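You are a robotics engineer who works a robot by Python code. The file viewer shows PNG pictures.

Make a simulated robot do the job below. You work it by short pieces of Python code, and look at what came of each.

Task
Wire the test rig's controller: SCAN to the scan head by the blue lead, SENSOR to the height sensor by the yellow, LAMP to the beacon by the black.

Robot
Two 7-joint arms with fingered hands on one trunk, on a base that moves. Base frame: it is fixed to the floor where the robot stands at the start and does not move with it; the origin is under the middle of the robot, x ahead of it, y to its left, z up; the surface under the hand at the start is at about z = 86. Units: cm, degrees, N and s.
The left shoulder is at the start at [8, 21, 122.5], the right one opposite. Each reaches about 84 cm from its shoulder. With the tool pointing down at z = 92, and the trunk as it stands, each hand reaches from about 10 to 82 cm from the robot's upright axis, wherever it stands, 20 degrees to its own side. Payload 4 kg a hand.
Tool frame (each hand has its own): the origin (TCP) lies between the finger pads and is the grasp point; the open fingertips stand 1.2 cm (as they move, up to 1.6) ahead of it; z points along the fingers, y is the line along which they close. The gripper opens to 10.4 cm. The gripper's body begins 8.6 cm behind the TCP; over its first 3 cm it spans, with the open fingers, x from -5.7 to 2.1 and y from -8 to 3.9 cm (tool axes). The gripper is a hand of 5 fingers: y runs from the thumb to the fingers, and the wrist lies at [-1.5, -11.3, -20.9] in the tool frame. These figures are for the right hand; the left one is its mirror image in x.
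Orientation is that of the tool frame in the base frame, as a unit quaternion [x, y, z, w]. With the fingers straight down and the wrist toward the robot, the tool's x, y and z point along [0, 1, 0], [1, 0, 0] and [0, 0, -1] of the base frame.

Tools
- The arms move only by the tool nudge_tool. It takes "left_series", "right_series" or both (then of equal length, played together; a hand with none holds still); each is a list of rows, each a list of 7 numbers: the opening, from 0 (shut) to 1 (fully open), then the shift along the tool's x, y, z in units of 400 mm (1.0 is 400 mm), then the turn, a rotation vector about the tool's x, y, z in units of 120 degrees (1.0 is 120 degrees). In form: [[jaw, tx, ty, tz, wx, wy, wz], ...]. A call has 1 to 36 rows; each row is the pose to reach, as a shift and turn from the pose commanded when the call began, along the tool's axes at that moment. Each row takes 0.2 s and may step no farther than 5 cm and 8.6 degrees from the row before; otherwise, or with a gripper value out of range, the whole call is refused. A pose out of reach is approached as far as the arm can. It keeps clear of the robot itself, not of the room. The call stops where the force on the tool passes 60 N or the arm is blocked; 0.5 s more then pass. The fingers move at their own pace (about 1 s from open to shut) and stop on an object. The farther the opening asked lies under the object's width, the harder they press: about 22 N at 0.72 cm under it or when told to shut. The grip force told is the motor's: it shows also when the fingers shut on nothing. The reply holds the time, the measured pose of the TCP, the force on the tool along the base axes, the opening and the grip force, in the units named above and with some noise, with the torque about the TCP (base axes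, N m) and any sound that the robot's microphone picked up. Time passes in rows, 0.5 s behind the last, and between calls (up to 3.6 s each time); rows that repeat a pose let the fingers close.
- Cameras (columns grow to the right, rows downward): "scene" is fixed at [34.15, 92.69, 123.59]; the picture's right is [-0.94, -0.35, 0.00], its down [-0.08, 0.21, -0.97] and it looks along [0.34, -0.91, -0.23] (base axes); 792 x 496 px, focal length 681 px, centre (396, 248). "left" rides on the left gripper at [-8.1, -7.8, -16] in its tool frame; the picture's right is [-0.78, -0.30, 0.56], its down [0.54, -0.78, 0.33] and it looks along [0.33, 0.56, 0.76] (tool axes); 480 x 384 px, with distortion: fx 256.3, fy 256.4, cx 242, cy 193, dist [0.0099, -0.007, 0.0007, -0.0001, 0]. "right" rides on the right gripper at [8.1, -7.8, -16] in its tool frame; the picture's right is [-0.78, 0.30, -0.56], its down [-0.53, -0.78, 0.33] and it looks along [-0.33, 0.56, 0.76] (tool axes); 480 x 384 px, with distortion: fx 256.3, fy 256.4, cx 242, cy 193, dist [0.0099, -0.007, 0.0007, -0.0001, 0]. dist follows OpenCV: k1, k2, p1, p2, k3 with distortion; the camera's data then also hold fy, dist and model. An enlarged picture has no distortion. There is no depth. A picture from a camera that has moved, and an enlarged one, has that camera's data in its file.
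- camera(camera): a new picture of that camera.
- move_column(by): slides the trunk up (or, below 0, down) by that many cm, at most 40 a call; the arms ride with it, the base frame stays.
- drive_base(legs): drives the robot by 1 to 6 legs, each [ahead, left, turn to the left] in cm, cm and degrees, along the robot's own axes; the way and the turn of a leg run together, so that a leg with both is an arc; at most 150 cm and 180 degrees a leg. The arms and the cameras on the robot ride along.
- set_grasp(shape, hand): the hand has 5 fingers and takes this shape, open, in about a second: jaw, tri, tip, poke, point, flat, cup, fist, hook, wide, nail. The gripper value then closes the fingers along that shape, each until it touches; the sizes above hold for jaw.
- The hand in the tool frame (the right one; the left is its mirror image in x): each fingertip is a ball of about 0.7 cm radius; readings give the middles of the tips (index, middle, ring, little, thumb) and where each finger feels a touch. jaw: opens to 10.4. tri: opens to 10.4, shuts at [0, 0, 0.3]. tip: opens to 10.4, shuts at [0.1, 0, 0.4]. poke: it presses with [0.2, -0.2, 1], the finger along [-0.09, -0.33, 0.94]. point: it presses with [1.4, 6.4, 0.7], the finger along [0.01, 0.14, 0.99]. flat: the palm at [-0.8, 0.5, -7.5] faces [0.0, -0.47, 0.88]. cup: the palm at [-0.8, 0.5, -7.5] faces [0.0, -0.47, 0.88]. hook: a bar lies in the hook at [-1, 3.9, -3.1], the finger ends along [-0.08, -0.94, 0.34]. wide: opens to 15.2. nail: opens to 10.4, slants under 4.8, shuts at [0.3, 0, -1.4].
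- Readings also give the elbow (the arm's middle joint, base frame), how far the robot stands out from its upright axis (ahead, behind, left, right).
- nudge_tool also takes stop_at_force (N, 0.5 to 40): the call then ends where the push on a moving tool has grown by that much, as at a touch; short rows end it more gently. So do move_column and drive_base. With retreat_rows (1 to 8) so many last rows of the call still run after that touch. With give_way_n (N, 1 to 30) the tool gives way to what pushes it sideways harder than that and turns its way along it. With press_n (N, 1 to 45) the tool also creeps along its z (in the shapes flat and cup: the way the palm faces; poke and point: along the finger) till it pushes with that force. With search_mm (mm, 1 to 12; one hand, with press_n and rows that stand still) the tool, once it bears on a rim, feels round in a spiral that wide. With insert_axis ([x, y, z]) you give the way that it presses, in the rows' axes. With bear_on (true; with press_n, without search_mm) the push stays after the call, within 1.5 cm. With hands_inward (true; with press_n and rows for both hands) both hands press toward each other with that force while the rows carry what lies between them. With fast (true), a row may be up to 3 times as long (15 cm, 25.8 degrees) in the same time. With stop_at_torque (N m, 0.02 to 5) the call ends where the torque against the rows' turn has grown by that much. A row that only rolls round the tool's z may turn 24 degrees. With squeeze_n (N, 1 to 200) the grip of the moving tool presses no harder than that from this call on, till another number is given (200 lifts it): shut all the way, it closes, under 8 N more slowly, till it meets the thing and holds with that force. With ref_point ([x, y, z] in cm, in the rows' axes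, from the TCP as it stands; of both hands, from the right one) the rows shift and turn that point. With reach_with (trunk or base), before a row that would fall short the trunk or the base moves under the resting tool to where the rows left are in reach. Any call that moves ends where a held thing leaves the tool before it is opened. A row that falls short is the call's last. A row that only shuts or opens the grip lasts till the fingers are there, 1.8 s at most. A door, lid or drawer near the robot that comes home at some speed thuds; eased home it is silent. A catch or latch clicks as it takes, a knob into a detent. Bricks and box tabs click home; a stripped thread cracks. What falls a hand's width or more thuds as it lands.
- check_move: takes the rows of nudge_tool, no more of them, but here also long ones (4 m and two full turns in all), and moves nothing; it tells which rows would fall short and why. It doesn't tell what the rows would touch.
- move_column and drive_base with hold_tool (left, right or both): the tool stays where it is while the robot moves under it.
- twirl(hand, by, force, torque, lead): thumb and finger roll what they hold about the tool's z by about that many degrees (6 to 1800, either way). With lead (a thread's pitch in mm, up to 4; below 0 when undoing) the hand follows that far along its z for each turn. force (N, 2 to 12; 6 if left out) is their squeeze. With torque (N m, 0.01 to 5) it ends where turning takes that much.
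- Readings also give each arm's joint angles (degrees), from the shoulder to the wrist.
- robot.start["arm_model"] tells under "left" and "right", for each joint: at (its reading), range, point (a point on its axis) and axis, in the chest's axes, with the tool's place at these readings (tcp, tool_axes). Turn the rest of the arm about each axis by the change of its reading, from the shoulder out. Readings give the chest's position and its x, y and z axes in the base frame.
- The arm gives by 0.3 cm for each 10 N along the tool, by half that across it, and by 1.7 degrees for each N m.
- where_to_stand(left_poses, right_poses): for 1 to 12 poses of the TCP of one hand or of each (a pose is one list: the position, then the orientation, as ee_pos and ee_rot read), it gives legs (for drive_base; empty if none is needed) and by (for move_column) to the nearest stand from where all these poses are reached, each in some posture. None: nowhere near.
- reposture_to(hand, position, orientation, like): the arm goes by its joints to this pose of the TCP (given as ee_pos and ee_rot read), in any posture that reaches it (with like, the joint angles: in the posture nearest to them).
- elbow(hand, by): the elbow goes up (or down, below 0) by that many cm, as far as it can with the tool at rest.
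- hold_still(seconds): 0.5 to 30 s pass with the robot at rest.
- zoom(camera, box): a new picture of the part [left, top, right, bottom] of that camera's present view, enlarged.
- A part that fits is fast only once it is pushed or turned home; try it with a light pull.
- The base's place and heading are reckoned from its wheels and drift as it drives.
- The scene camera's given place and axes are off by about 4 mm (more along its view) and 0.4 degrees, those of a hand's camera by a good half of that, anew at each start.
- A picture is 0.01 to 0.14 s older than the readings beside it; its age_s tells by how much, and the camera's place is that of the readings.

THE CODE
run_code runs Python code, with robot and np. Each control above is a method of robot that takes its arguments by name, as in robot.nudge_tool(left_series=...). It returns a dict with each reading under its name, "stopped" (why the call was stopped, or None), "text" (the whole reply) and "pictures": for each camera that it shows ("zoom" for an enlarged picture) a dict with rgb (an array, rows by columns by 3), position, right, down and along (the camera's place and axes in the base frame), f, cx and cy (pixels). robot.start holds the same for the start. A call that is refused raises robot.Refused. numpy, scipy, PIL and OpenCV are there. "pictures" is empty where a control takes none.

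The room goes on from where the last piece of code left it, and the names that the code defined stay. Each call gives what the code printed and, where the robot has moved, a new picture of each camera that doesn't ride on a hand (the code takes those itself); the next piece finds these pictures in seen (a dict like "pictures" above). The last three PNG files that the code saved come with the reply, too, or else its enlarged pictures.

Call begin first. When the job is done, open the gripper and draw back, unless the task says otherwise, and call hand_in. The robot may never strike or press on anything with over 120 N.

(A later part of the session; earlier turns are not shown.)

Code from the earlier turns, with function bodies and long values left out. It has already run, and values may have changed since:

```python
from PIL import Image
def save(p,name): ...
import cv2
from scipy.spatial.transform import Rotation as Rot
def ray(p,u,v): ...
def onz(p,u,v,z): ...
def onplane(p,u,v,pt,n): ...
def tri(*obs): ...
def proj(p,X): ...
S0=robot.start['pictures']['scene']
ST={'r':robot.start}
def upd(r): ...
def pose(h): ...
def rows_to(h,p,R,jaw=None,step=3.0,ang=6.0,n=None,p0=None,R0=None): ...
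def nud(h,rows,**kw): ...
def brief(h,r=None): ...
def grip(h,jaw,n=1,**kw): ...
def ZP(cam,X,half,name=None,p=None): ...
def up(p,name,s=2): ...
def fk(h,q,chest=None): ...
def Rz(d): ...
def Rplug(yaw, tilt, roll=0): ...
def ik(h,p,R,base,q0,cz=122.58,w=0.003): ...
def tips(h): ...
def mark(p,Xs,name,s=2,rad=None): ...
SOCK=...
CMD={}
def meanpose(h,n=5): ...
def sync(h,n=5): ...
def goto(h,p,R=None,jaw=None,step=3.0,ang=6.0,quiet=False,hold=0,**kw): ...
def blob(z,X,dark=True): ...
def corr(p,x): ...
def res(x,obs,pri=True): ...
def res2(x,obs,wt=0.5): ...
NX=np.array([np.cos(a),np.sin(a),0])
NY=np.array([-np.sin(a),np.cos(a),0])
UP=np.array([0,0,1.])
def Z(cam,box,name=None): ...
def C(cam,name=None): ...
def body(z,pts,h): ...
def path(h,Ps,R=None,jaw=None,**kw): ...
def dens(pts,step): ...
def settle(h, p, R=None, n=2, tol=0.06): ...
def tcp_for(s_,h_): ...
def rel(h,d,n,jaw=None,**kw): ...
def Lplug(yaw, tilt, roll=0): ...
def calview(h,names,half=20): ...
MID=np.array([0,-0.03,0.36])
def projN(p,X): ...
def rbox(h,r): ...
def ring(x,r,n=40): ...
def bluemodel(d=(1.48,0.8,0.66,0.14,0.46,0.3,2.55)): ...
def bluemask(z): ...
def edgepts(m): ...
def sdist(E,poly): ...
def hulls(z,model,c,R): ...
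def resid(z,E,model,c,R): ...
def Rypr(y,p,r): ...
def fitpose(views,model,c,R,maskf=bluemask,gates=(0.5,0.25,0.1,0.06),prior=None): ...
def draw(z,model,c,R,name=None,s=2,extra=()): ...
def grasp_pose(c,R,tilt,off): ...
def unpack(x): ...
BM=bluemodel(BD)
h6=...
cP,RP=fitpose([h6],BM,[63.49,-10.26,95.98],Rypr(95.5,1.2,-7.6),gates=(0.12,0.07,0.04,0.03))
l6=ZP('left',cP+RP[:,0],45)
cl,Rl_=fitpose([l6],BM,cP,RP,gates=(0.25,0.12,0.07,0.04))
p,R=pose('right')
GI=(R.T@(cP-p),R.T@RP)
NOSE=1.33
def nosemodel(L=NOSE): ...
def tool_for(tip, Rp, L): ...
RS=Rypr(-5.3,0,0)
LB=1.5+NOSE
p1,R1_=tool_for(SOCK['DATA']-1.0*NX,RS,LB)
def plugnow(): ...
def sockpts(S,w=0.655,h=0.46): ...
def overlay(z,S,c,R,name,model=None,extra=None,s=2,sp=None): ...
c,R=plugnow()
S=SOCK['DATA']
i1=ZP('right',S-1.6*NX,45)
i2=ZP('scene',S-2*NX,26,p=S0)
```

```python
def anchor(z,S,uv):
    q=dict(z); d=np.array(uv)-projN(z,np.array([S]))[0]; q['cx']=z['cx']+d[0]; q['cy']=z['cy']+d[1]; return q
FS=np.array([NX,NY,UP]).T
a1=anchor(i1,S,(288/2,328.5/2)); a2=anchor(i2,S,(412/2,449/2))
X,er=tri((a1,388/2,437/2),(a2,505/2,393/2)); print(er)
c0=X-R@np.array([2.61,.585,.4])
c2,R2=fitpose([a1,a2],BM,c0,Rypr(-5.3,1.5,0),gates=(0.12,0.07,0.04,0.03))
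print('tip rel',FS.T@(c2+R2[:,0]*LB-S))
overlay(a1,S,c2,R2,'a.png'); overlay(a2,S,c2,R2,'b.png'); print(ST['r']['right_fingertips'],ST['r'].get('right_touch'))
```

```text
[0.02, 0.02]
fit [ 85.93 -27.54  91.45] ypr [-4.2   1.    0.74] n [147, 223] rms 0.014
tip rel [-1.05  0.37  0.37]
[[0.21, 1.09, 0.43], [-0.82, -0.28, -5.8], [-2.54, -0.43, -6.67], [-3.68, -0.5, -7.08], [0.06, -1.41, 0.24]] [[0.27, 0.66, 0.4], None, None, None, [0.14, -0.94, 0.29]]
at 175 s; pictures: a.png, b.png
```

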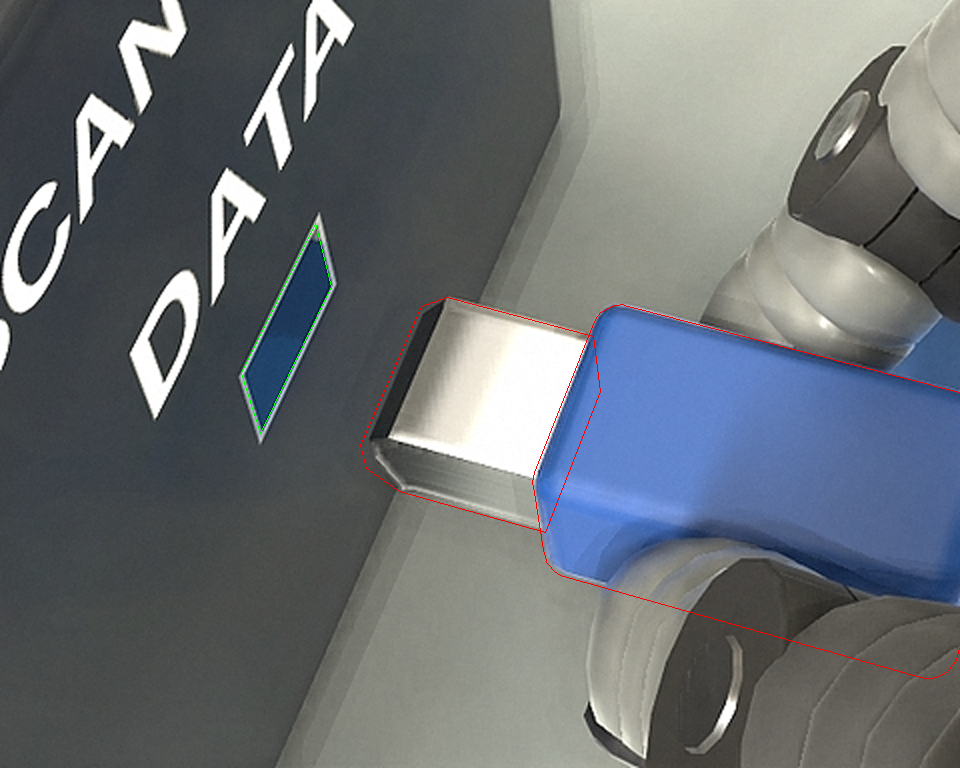

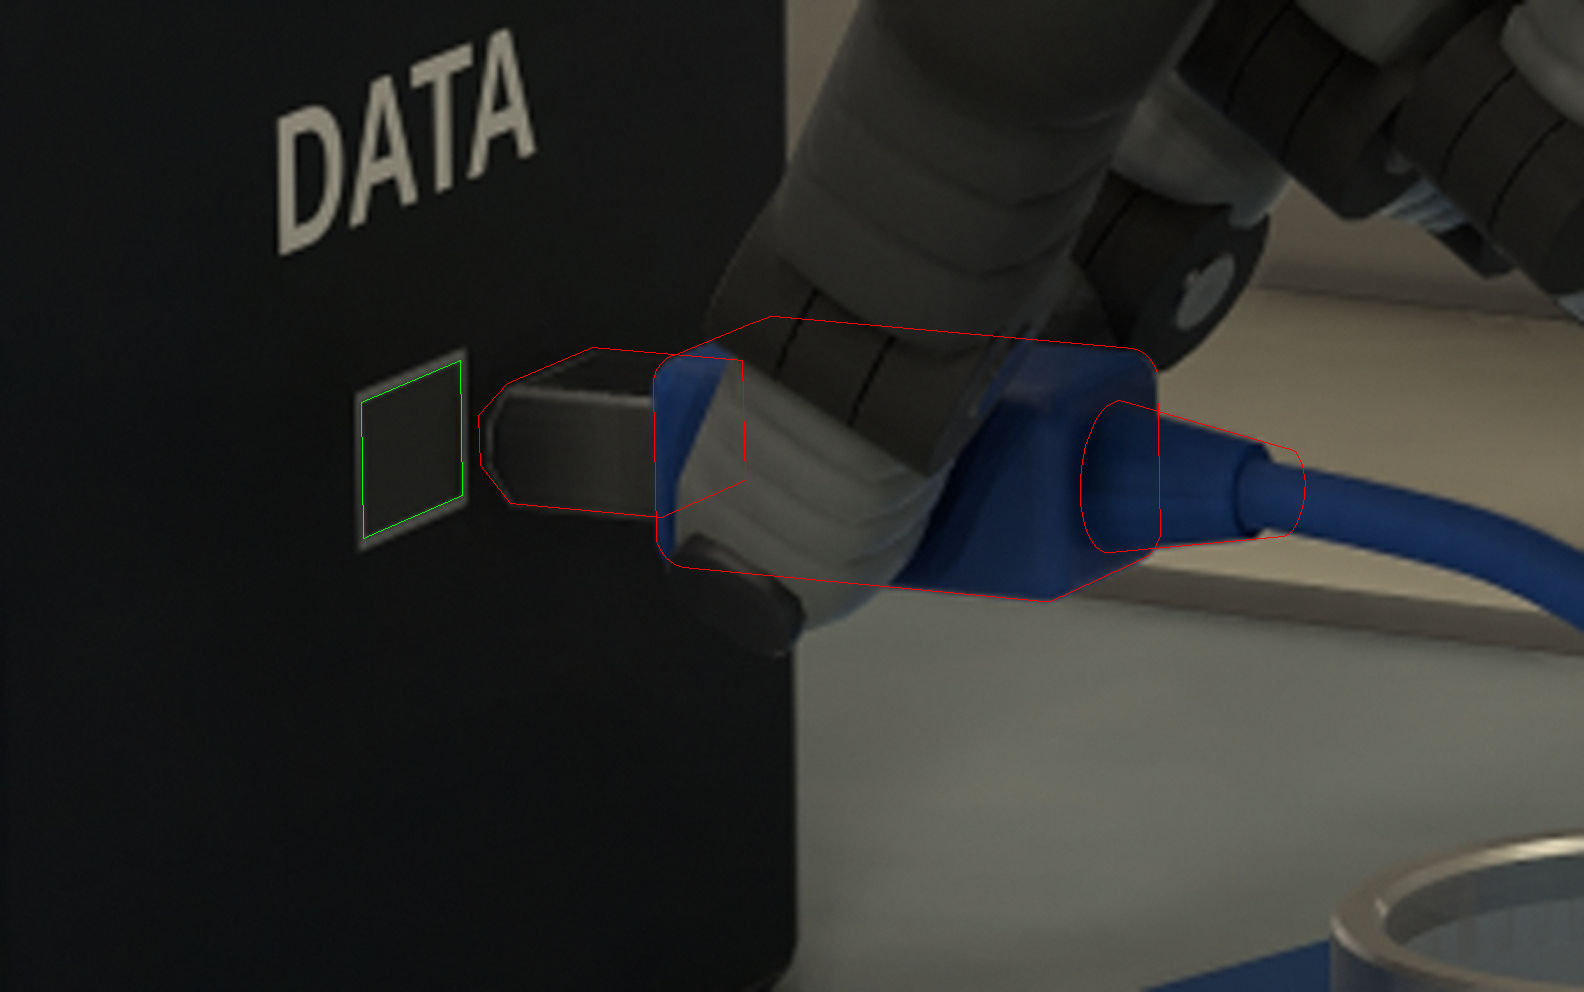

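```python
NOSE=1.28; LB=1.5+NOSE
def nosemodel(L=1.28):
    return np.array([(x_,y_,z_) for x_,hz in [(1.5,.4),(1.5+L-.2,.4),(1.5+L,.2)] for y_ in (-.585,.585) for z_ in (-hz,hz)])
def setGI(c,R):
    global GI
    p,Rt=pose('right'); GI=(Rt.T@(c-p),Rt.T@R)
from scipy.ndimage import map_coordinates
def rimloop(S,kind,d):
    if kind=='rect':
        P=sockpts(S,0.655+d,0.46+d); return np.concatenate([np.linspace(P[i],P[(i+1)%4],25) for i in range(4)])
    t=np.linspace(0,2*np.pi,80); return S+(RHOLE+d)*(np.outer(np.cos(t),NY)+np.outer(np.sin(t),UP))
def autoanchor(z,S,kind='rect',rng=25):
    g=cv2.GaussianBlur(z['rgb'][...,0].astype(float),(0,0),0.7)
    Ui=projN(z,rimloop(S,kind,-0.03)); Ur=projN(z,rimloop(S,kind,0.03))
    best=(-1e9,0,0)
    def sc(dx,dy):
        a_=map_coordinates(g,[Ur[:,1]+dy-.5,Ur[:,0]+dx-.5],order=1,mode='nearest'); b_=map_coordinates(g,[Ui[:,1]+dy-.5,Ui[:,0]+dx-.5],order=1,mode='nearest')
        return np.sqrt(np.clip(a_-b_,0,None)).mean()
    for dx in np.arange(-rng,rng+1,1.):
        for dy in np.arange(-rng,rng+1,1.): best=max(best,(sc(dx,dy),dx,dy))
    _,x_,y_=best
    for dx in x_+np.arange(-1,1.1,.25):
        for dy in y_+np.arange(-1,1.1,.25): best=max(best,(sc(dx,dy),dx,dy))
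    q=dict(z); q['cx']=z['cx']+best[1]; q['cy']=z['cy']+best[2]; return q
def scene_like(ref,raw):
    # same zoom box as ref, with ref's anchoring
    z=raw(); z=dict(z); z['cx'],z['cy']=ref['cx'],ref['cy']; return z
def correct(S,c,R,gap,L,**kw):
    # shift and turn the commanded pose so that the tip comes to gap before S, square
    tip=c+R[:,0]*L; dR=RS@R.T; p0,R0=CMD['right']; pm=pose('right')[0]
    pn=(S-gap*NX)+dR@(pm-tip)
    return goto('right',p0+(pn-pm),dR@R0,step=0.25,hold=3,**kw)
def measure(S,ref,raw,hand=True):
    c,R=plugnow()
    j1=ZP('right',S-1.6*NX,45)
    j1=autoanchor(j1,S); j2=scene_like(ref,raw)
    c,R=fitpose([j1,j2],BM,c,R,gates=(0.15,0.08,0.04,0.03)); setGI(c,R)
    print('tip rel',FS.T@(c+R[:,0]*LB-S))
    overlay(j1,S,c,R,'a.png'); overlay(j2,S,c,R,'b.png',s=1); return c,R
setGI(c2,R2)
rawD=lambda: ZP('scene',SOCK['DATA']-2*NX,26,p=S0); refD=a2
correct(S,c2,R2,0.45,LB)
c2,R2=measure(S,refD,rawD)
```

```text
right pos [86.19, -28.3, 91.14] F [0.6, -0.3, 0.0] M [0.01, 0.0, 0.03] w 0.95 g 20.2 stop: None
fit [ 86.46 -27.98  90.99] ypr [-5.4  -0.19  0.09] n [160, 229] rms 0.011
tip rel [-0.53 -0.08 -0.03]
at 176 s; pictures: scene, a.png, b.png
```

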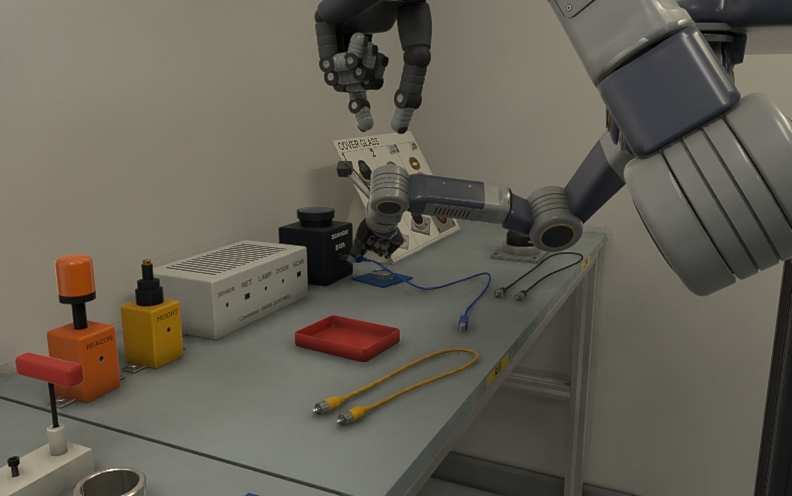

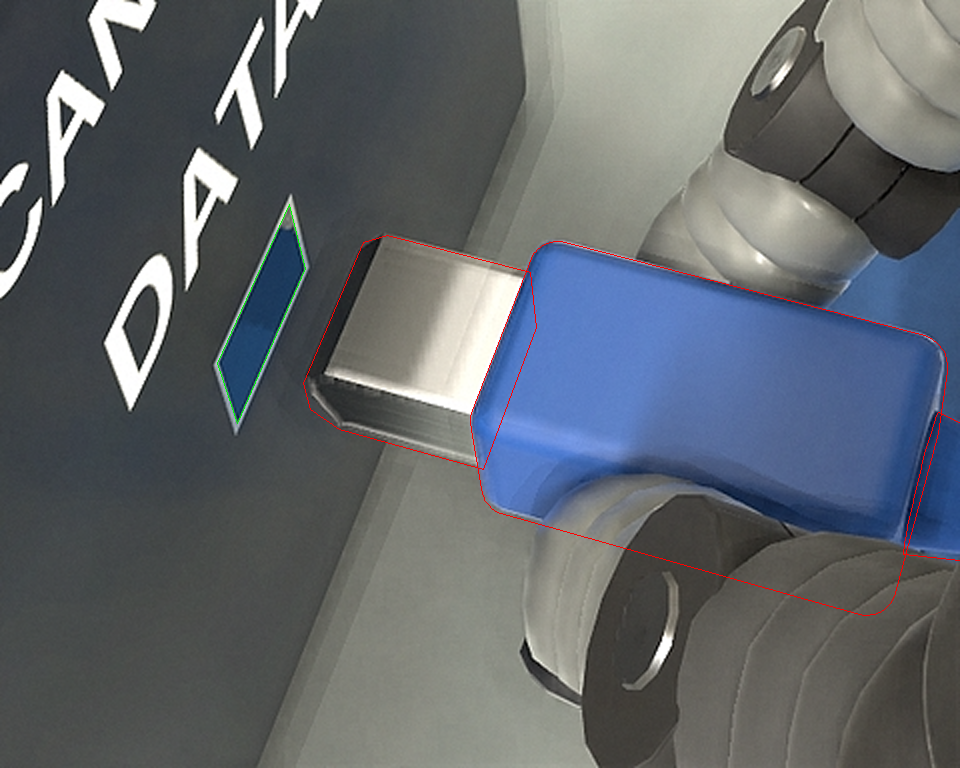

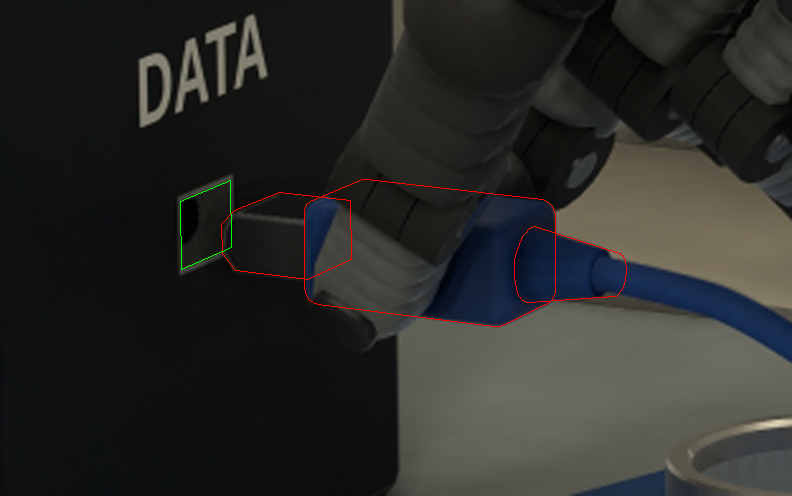

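```python
correct(S,c2,R2,0.15,LB,stop_at_force=3)
c2,R2=measure(S,refD,rawD)
t=FS.T@(c2+R2[:,0]*LB-S)
if abs(t[1])<0.06 and abs(t[2])<0.12:
    rel('right',NX*(0.55-t[0])-NY*t[1]*0.5-UP*t[2]*0.5,8,stop_at_force=4)
    c,R=plugnow(); j1=ZP('right',S-1.6*NX,45); j2=scene_like(refD,rawD)
    c2,R2=fitpose([j2],BM,c,R,gates=(0.15,0.08,0.04),prior=lambda cc,RR_:np.r_[0.3*(cc-c)@NY,0.5*Rot.from_matrix(R.T@RR_).as_rotvec()]); print(FS.T@(c2+R2[:,0]*LB-S))
    up(j1,'a.png'); overlay(j2,S,c2,R2,'b.png',s=1)
```

```text
right pos [86.58, -28.16, 91.12] F [1.0, -0.3, -0.7] M [-0.02, 0.0, 0.05] w 0.95 g 20.3 stop: None
fit [ 86.94 -27.91  91.02] ypr [-6.97 -0.6   1.71] n [153, 227] rms 0.012
tip rel [-0.06 -0.04  0.02]
right pos [86.99, -28.21, 91.1] F [-3.1, 1.0, 0.9] M [0.02, 0.01, 0.03] w 0.95 g 20.2 stop: None
[[0.2, 0.65, 0.4], None, None, None, [0.14, -0.94, 0.28]]
fit [ 87.32 -27.94  91.07] ypr [-6.8   0.55  0.65] n [238] rms 0.012
[ 0.32 -0.03  0.02]
at 179 s; pictures: scene, a.png, b.png
```

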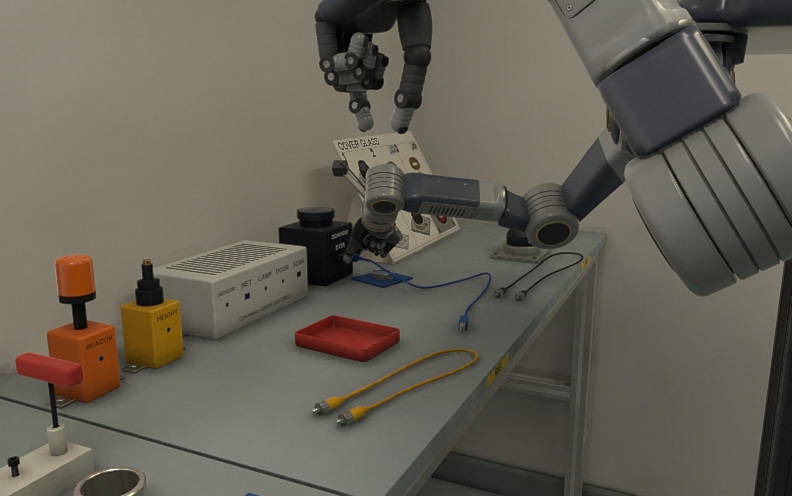

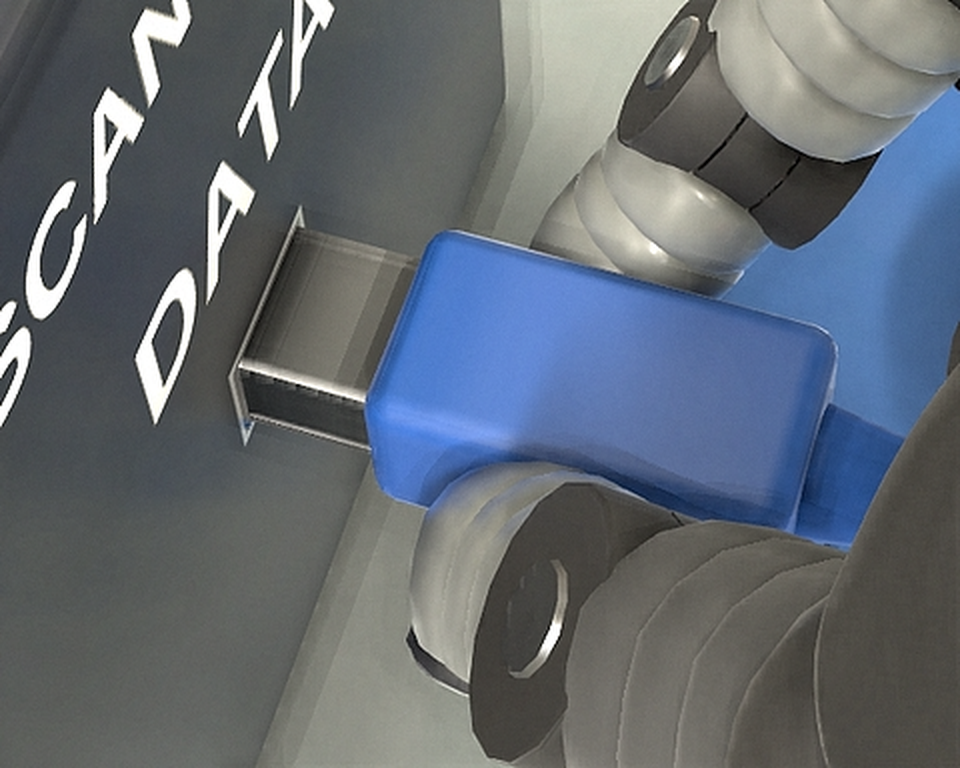

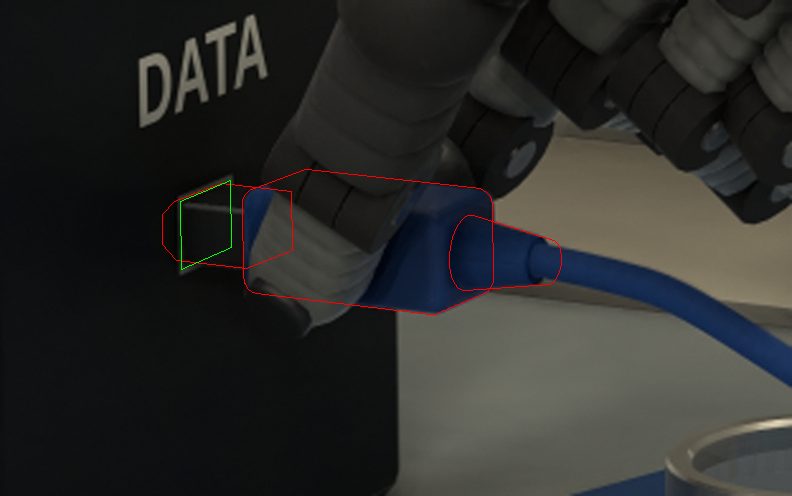

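```python
def depth(S,ref,raw,L=None,show=True):
    c,R=plugnow(); j2=scene_like(ref,raw)
    c2,R2=fitpose([j2],BM,c,R,gates=(0.25,0.12,0.06,0.04),prior=lambda cc,RR_:np.r_[1.0*(cc-S)@NY,0.5*Rot.from_matrix(RS.T@RR_).as_rotvec()]); print('tip',FS.T@(c2+R2[:,0]*LB-S))
    setGI(c2,R2)
    if show: up(ZP('right',S-1.2*NX,45),'a.png'); overlay(j2,S,c2,R2,'b.png',s=1)
    return c2,R2
r=rel('right',NX*0.6,8,stop_at_force=10)
depth(S,refD,rawD)
```

```text
right pos [87.61, -28.36, 91.15] F [-6.7, 0.3, 0.6] M [0.0, -0.01, 0.03] w 0.95 g 19.9 stop: None
[[0.21, 0.71, 0.39], None, None, None, [0.12, -0.77, 0.33]]
fit [ 87.74 -28.02  91.03] ypr [-5.58 -0.16 -0.55] n [239] rms 0.011
tip [ 0.75 -0.01  0.01]
at 181 s; pictures: scene, a.png, b.png
```

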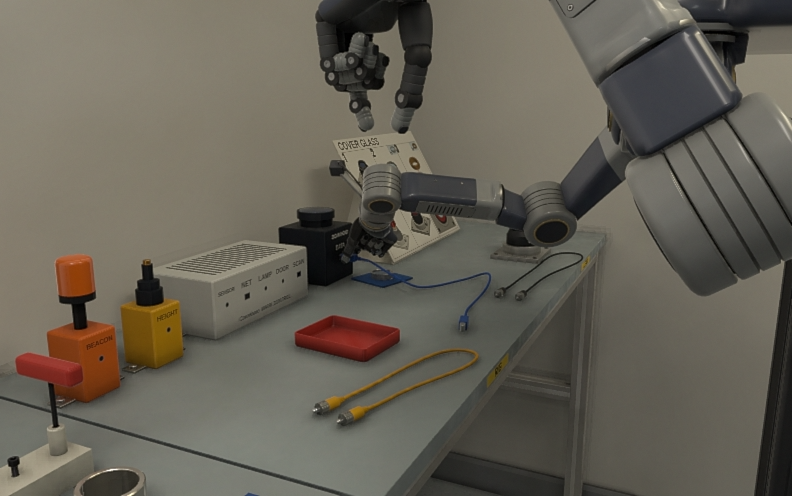

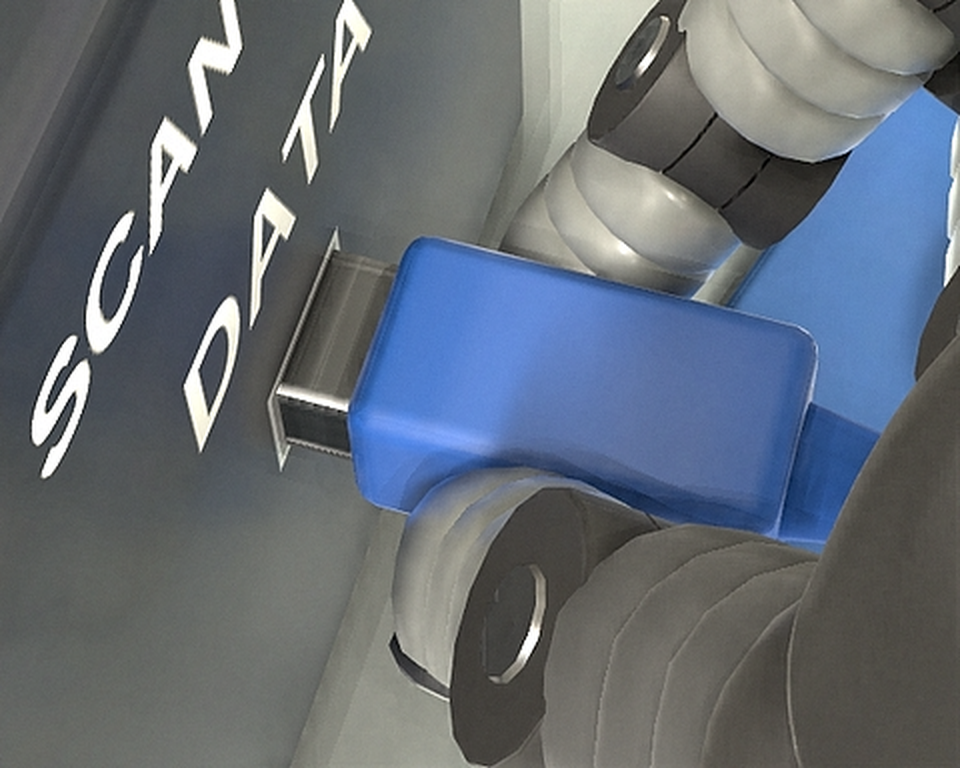

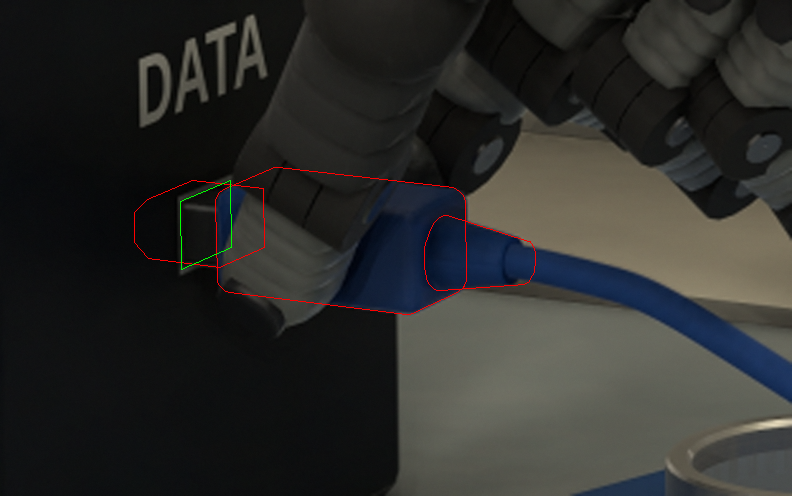

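```python
r=rel('right',NX*0.85,10,stop_at_force=12); print(r['text'][-300:])
depth(S,refD,rawD)
```

```text
right pos [88.2, -28.32, 91.21] F [-12.4, 1.1, 1.4] M [0.0, 0.02, -0.01] w 0.94 g 20.0 stop: None
[[0.1, 0.72, 0.37], None, None, None, [0.02, -0.89, 0.18]]
['heard: snap']
out the tool's z of: [70.0, -360.0]
trunk travel left (down, up): [-59.9, 24.1]
robot x, y, heading: [22.73, -0.91, -4.6]
stands out: [68.9, 27.0, 55.8, 33.5]
chest position: [22.74, -0.74, 122.39]
chest axes: [[0.9967, -0.0808, 0.0003], [0.0808, 0.9967, -0.0011], [-0.0002, 0.0011, 1.0]]
heard: snap
fit [ 88.24 -28.07  91.03] ypr [-1.78 -1.31 -2.56] n [234] rms 0.014
tip [1.25 0.17 0.06]
at 183 s; pictures: scene, a.png, b.png
```

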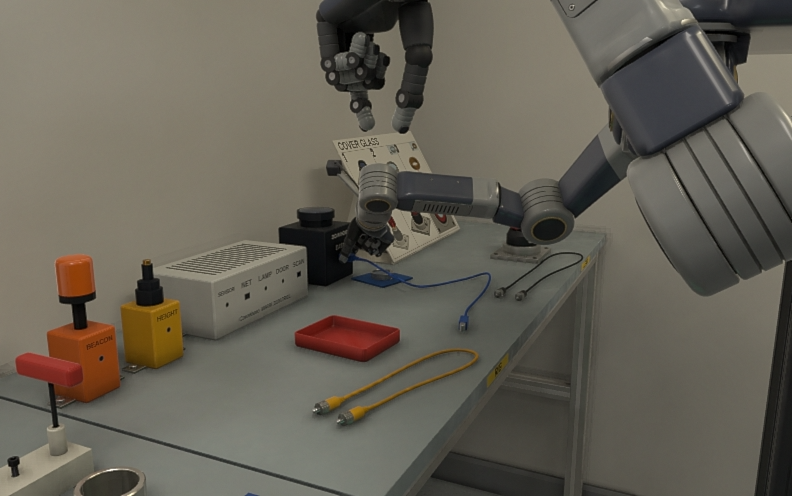

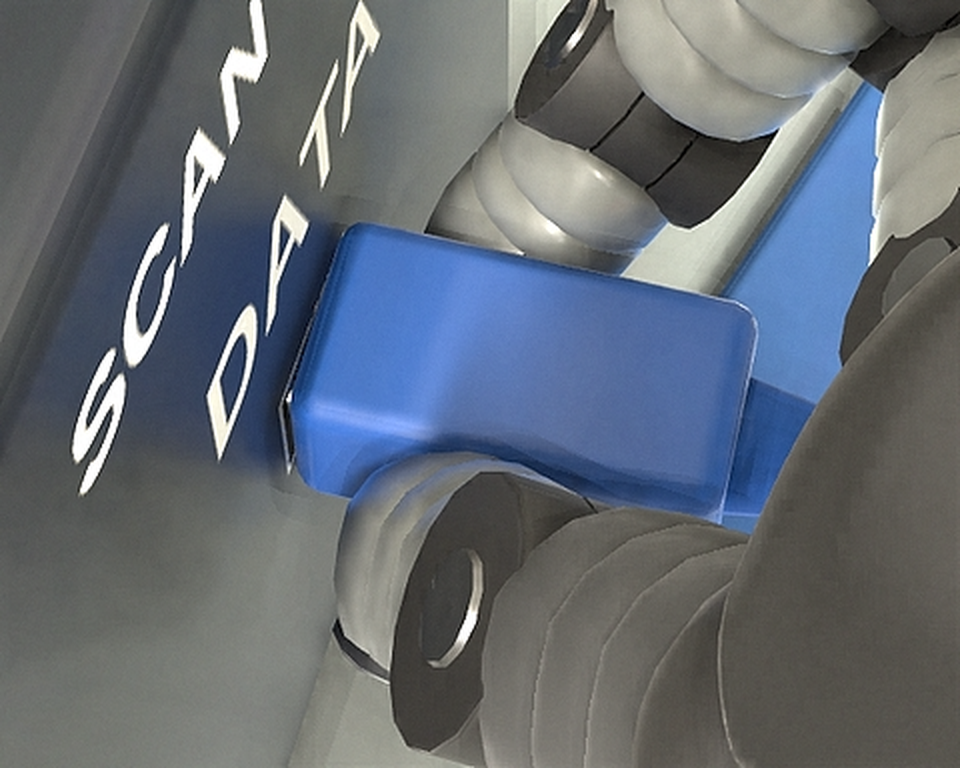

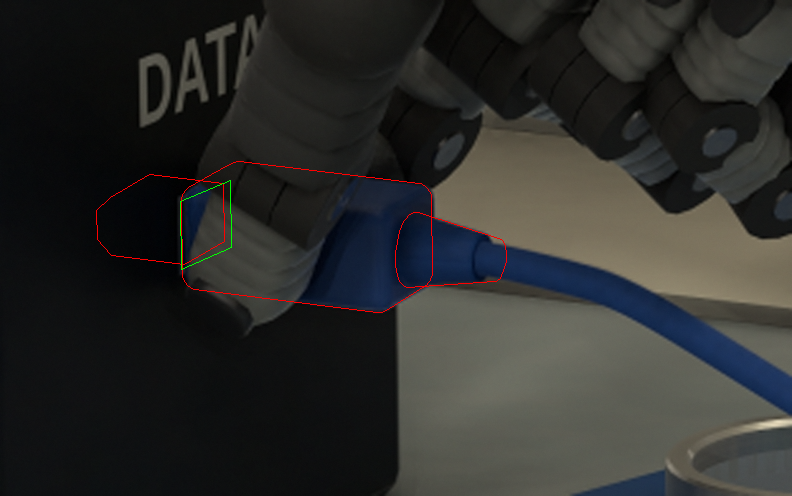

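```python
def pulltest(S,ref=None,raw=None,target=3.0):
    for i in range(8):
        r=rel('right',-NX*0.12,3); upd(robot.hold_still(seconds=0.6)); f=np.array(ST['r']['right_mean force'])@NX; print('F',round(f,1))
        if f>target: break
    return f
f=pulltest(S); depth(S,refD,rawD)
rel('right',NX*0.15,2)
```

```text
right pos [88.2, -28.29, 91.23] F [-11.9, 0.4, 0.9] M [-0.03, -0.02, -0.01] w 0.94 g 19.7 stop: None
[[0.06, 0.78, 0.4], None, None, None, [-0.06, -0.9, 0.17]]
F -11.5
right pos [88.23, -28.38, 91.19] F [-9.4, 1.1, 0.2] M [-0.05, 0.01, 0.01] w 0.83 g 20.3 stop: None
[[0.16, 0.69, 0.4], None, None, None, [0.15, -0.89, 0.33]]
F -8.0
right pos [88.26, -28.31, 91.16] F [-7.6, 0.7, 0.4] M [-0.07, 0.02, 0.04] w 0.84 g 20.0 stop: None
[[0.15, 0.69, 0.39], None, None, None, [0.15, -0.89, 0.26]]
F -6.9
right pos [88.24, -28.33, 91.16] F [-5.0, 0.3, 0.5] M [-0.02, 0.01, 0.04] w 0.85 g 19.6 stop: None
[[0.12, 0.69, 0.39], None, None, None, [0.08, -0.92, 0.26]]
F -5.1
right pos [88.22, -28.34, 91.15] F [-4.2, 1.2, 0.4] M [0.0, 0.03, 0.04] w 0.85 g 19.9 stop: None
[[0.12, 0.71, 0.4], None, None, None, [0.1, -0.85, 0.29]]
F -3.2
right pos [88.08, -28.35, 91.16] F [-0.1, -0.6, 0.3] M [-0.03, -0.03, 0.05] w 0.85 g 19.9 stop: None
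[[0.08, 0.66, 0.42], None, None, None, [0.11, -0.88, 0.32]]
F 0.8
right pos [88.04, -28.33, 91.13] F [1.9, -1.3, 1.0] M [-0.03, -0.01, 0.02] w 0.91 g 19.9 stop: None
[[0.07, 0.69, 0.39], None, None, None, [0.16, -0.83, 0.32]]
F 1.9
right pos [88.02, -28.47, 91.14] F [4.4, 0.6, -0.5] M [0.03, 0.0, -0.03] w 0.97 g 19.9 stop: None
[[0.2, 0.64, 0.4], None, None, None, [0.18, -1.01, 0.19]]
F 4.3
fit [ 88.27 -28.07  90.99] ypr [17.   -4.61 -0.23] n [165] rms 0.02
tip [1.07 1.05 0.19]
right pos [88.05, -28.46, 91.14] F [1.0, -0.8, 0.3] M [0.02, 0.04, 0.0] w 0.97 g 19.9 stop: None
[[0.15, 0.6, 0.39], None, None, None, [0.16, -0.93, 0.3]]
at 195 s; pictures: scene, a.png, b.png
```

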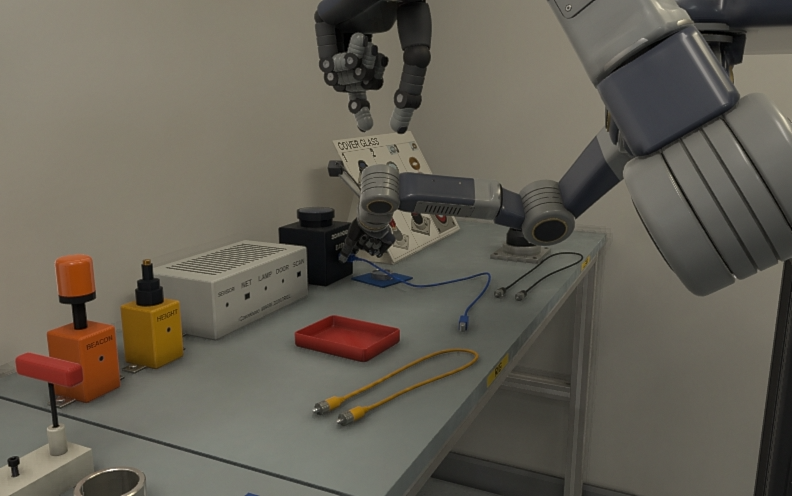

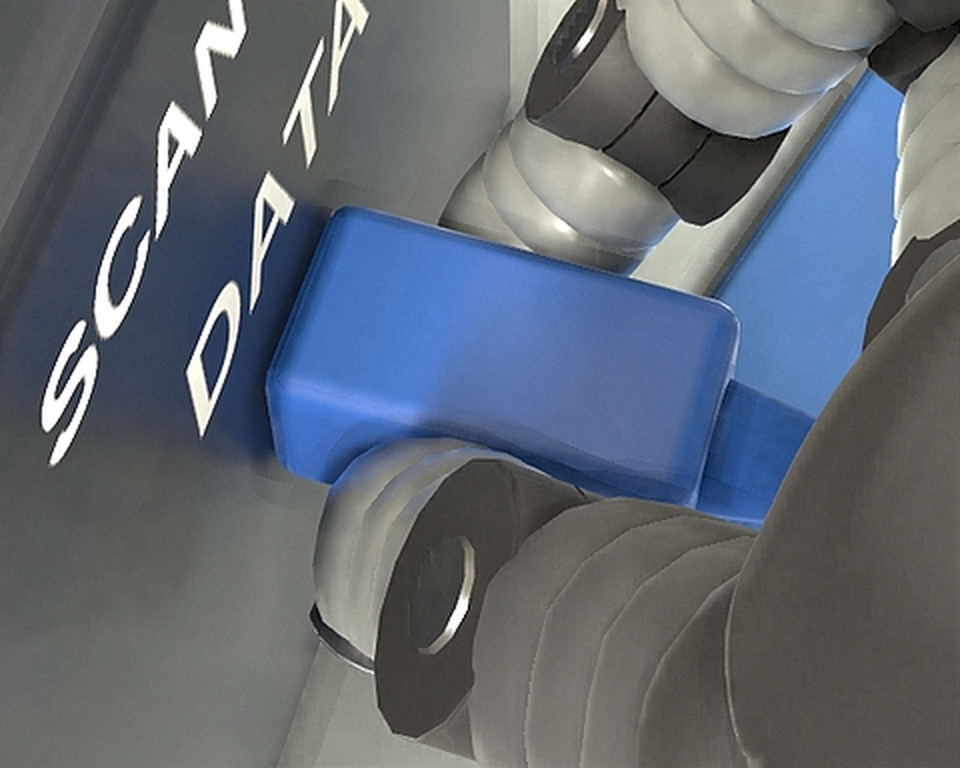

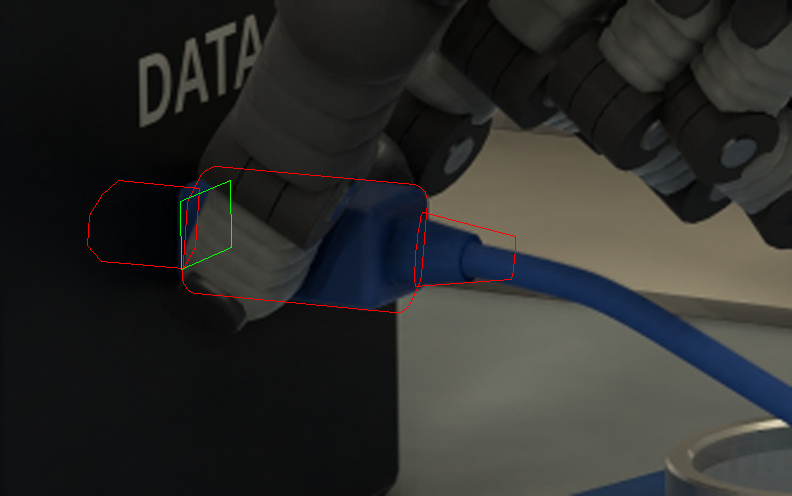

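```python
grip('right',0.36,n=2); brief('right')
goto('right',CMD['right'][0]-CMD['right'][1][:,2]*5,step=0.8,stop_at_force=5)
goto('right',[74,-25,102],Rplug(40,30))
goto('right',[58,-36,104],Rplug(95,20))
ZP('scene',SOCK['DATA']-4*NX,50,'a.png',p=S0)
RL=Lplug(-82,20)
goto('left',[58,16,108],Lplug(-90,10),jaw=0.22)
goto('left',[58.5,-3.5,92.5],RL,hold=4)
wl=ZP('left',[59.5,-9.2,87],40); up(wl,'b.png')
```

```text
right pos [88.04, -28.41, 91.19] F [-0.1, -0.2, 0.3] M [0.01, 0.01, 0.02] w 3.77 g 0.1 stop: None
right pos [85.13, -27.95, 95.14] F [1.1, -0.4, 0.2] M [0.03, 0.0, 0.0] w 3.77 g 0.0 stop: None
right pos [73.83, -25.12, 101.94] F [-0.2, 0.3, -0.5] M [0.04, -0.03, 0.01] w 3.77 g 0.2 stop: None
right pos [57.91, -36.31, 103.91] F [0.4, 0.0, -0.4] M [-0.03, 0.01, 0.02] w 3.77 g 0.0 stop: None
left pos [58.05, 15.93, 107.84] F [0.1, -0.2, -0.5] M [0.01, 0.01, 0.0] w 2.49 g 0.1 stop: None
left pos [57.97, 14.12, 106.31] F [-0.8, 0.5, -0.5] M [-0.01, -0.03, 0.0] w 2.49 g 0.0 stop: None
  ERR [-0.53 17.62 13.81] 11.1
["left hand out of reach, approached as far as the arm can: row 1 (row 1: the arm would meet the robot's body; short by 0.3 cm and 0.0 degrees)"]
at 207 s; pictures: scene, a.png, b.png
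```

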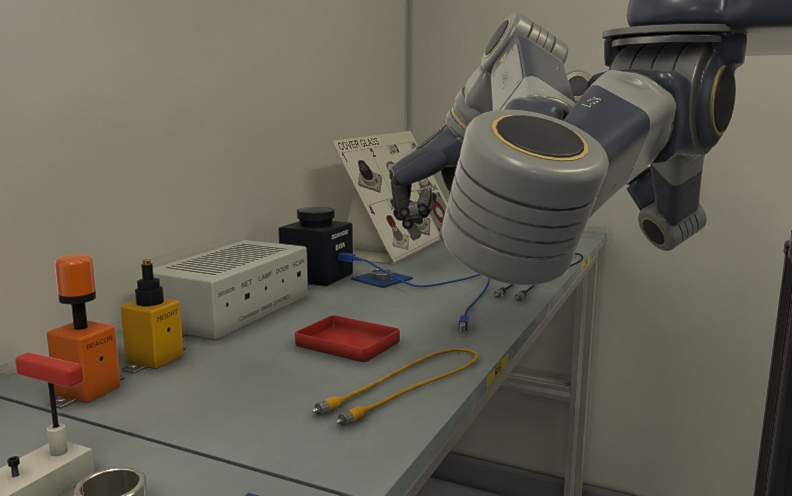

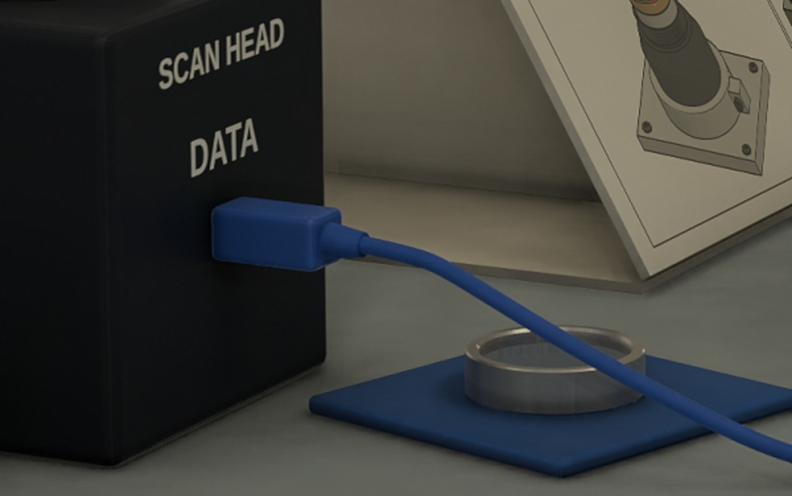

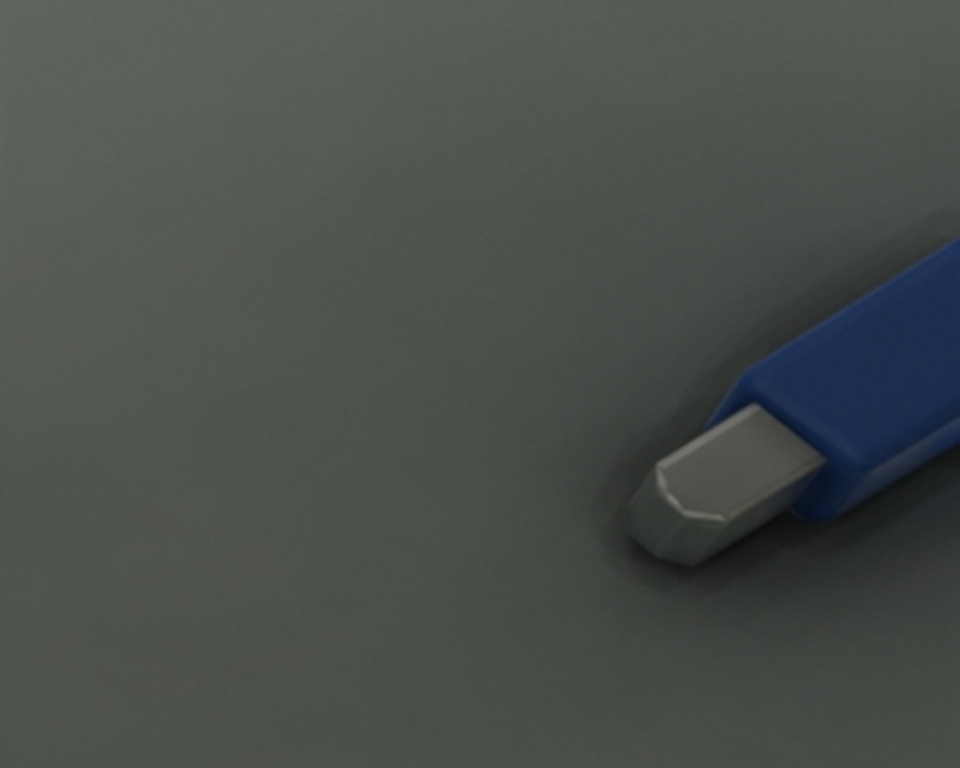

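```python
goto('left',[66,11,104],Lplug(-88,15))
goto('left',[63,0,97],RL)
goto('left',[58.5,-3.8,92.5],RL,hold=4)
wl=ZP('left',[59.5,-9.4,87],36)
flat=lambda z0: (lambda cc,RR_: np.r_[3*(cc[2]-z0),3*RR_[2,0],3*RR_[2,2]])
cB,RB=fitpose([wl],BM,[59.47,-9.9,86.86],Rypr(99,0,90),prior=flat(86.86)); draw(wl,BM,cB,RB,'a.png',extra=[nosemodel()])
```

```text
left pos [67.15, 25.82, 119.63] F [0.5, 0.3, 0.0] M [0.04, -0.01, 0.01] w 2.49 g 0.0 stop: None
  ERR [ 1.15 14.82 15.63] 11.0
left pos [63.03, 16.45, 111.43] F [-0.3, 0.2, 0.9] M [-0.02, 0.0, 0.01] w 2.49 g 0.0 stop: None
  ERR [ 0.03 16.45 14.43] 11.5
left pos [57.91, 13.95, 106.34] F [0.4, -0.2, 0.3] M [0.04, 0.0, 0.01] w 2.49 g 0.1 stop: None
  ERR [-0.59 17.75 13.84] 11.5
fit [59.46 -9.82 86.86] ypr [98.97  0.02 90.89] n [127] rms 0.011
at 213 s; pictures: scene, a.png
```

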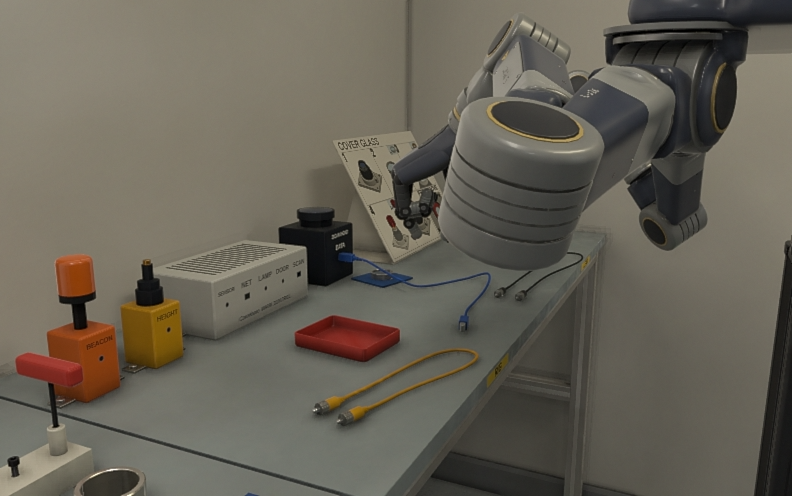

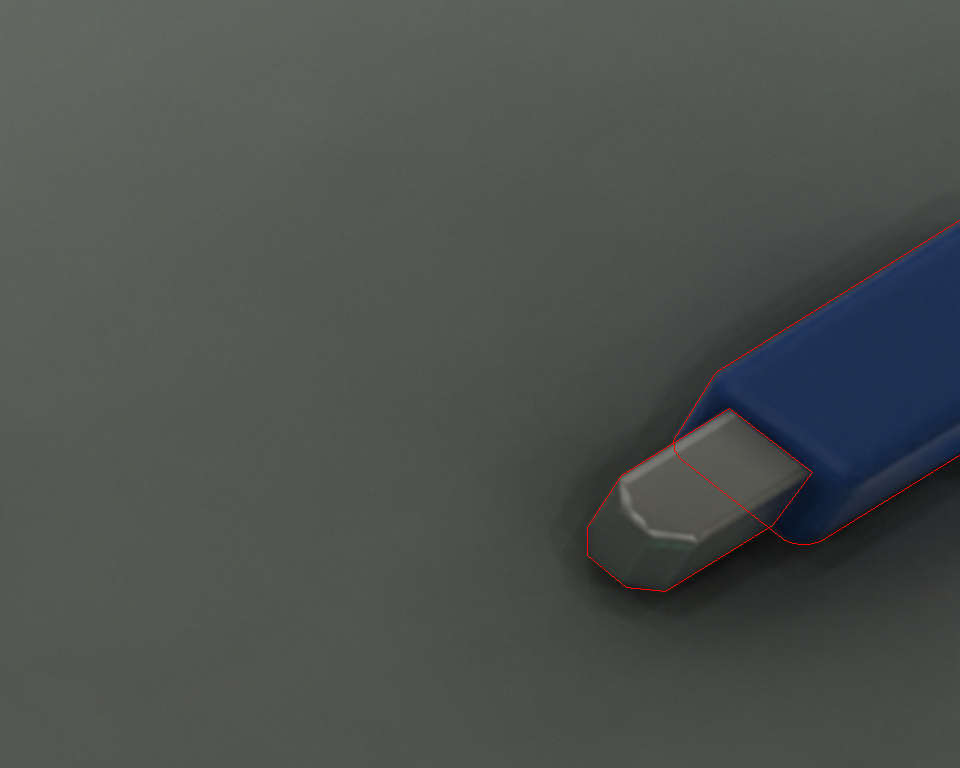

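```python
_goto=goto
def goto(h,p,R=None,**kw):
    r=_goto(h,p,R,**kw)
    e=np.linalg.norm(pose(h)[0]-np.array(p))
    if 'out of reach' in r['text'] or (not r['stopped'] and e>1.0):
        CMD[h]=pose(h); raise RuntimeError('fell short %.1f'%e)
    if r['stopped'] and 'stop_at_force' not in kw: raise RuntimeError(r['stopped'])
    return r
sync('left',2); sync('right',1)
goto('left',[66,11,104],Lplug(-88,15))
goto('left',[63,0,97],RL)
goto('left',[58.8,-4.2,92],RL,hold=4)
wl=ZP('left',[59.5,-9.4,87],38)
cB,RB=fitpose([wl],BM,cB,RB,prior=flat(86.86)); draw(wl,BM,cB,RB,'a.png',extra=[nosemodel()])
```

```text
left pos [66.09, 10.72, 104.26] F [0.7, -0.7, -0.3] M [0.03, 0.01, 0.03] w 2.49 g 0.1 stop: None
  ERR [ 0.09 -0.28  0.26] 0.3
left pos [62.76, -0.21, 97.14] F [0.0, 0.2, -1.1] M [0.01, 0.0, -0.01] w 2.49 g 0.1 stop: None
left pos [58.94, -4.43, 92.18] F [-0.1, -0.7, -0.2] M [-0.01, 0.02, 0.0] w 2.49 g 0.0 stop: None
fit [59.52 -9.81 86.85] ypr [97.55  4.54 90.04] n [340] rms 0.025
at 218 s; pictures: scene, a.png
```

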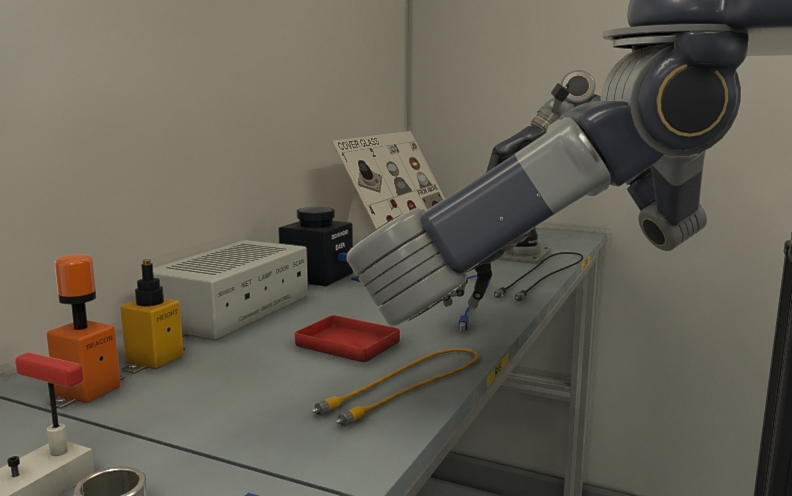

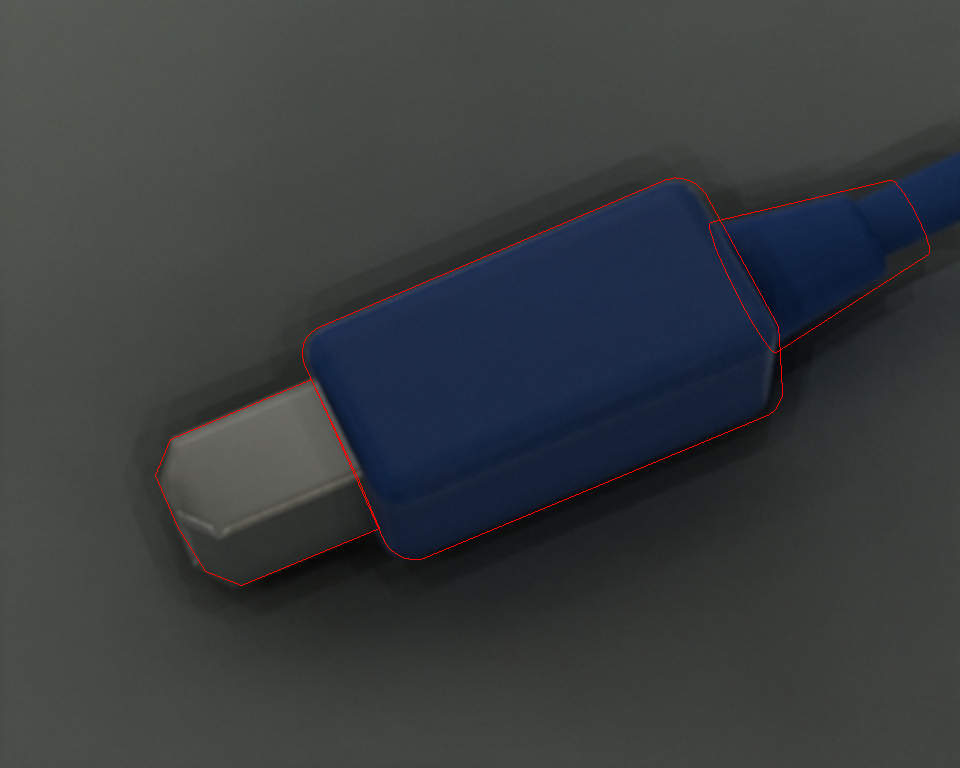

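```python
yB=98.7; nd=np.array([np.cos(np.radians(yB)),np.sin(np.radians(yB)),0]); RL=Lplug(yB-180,20)
gp=cB+nd*2.33; gp[2]=86.05+0.98
tg=gp-RL@MID
goto('left',tg+1.8*UP,RL,hold=2); settle('left',tg+1.8*UP,n=1)
goto('left',tg+0.05*UP,RL,step=0.3,stop_at_force=3,hold=1); settle('left',tg,n=1)
wl2=ZP('left',gp,45); TL=tips('left'); mark(wl2,[TL[0],TL[4],gp],'a.png',rad=0.7)
```

```text
left pos [59.31, -7.71, 89.45] F [-0.3, -0.4, -0.7] M [-0.02, 0.0, 0.02] w 2.49 g 0.0 stop: None
  ERR [ 0.14 -0.33  0.28] 0.5
  ERR [ 0.   -0.28  0.24] 0.5
settled err [-0.15  0.06 -0.06]
left pos [59.29, -7.49, 87.39] F [-0.5, 0.6, -1.6] M [-0.02, 0.05, 0.06] w 2.49 g 0.0 stop: None
settled err [-0.07  0.12  0.01]
at 224 s; pictures: scene, a.png
```

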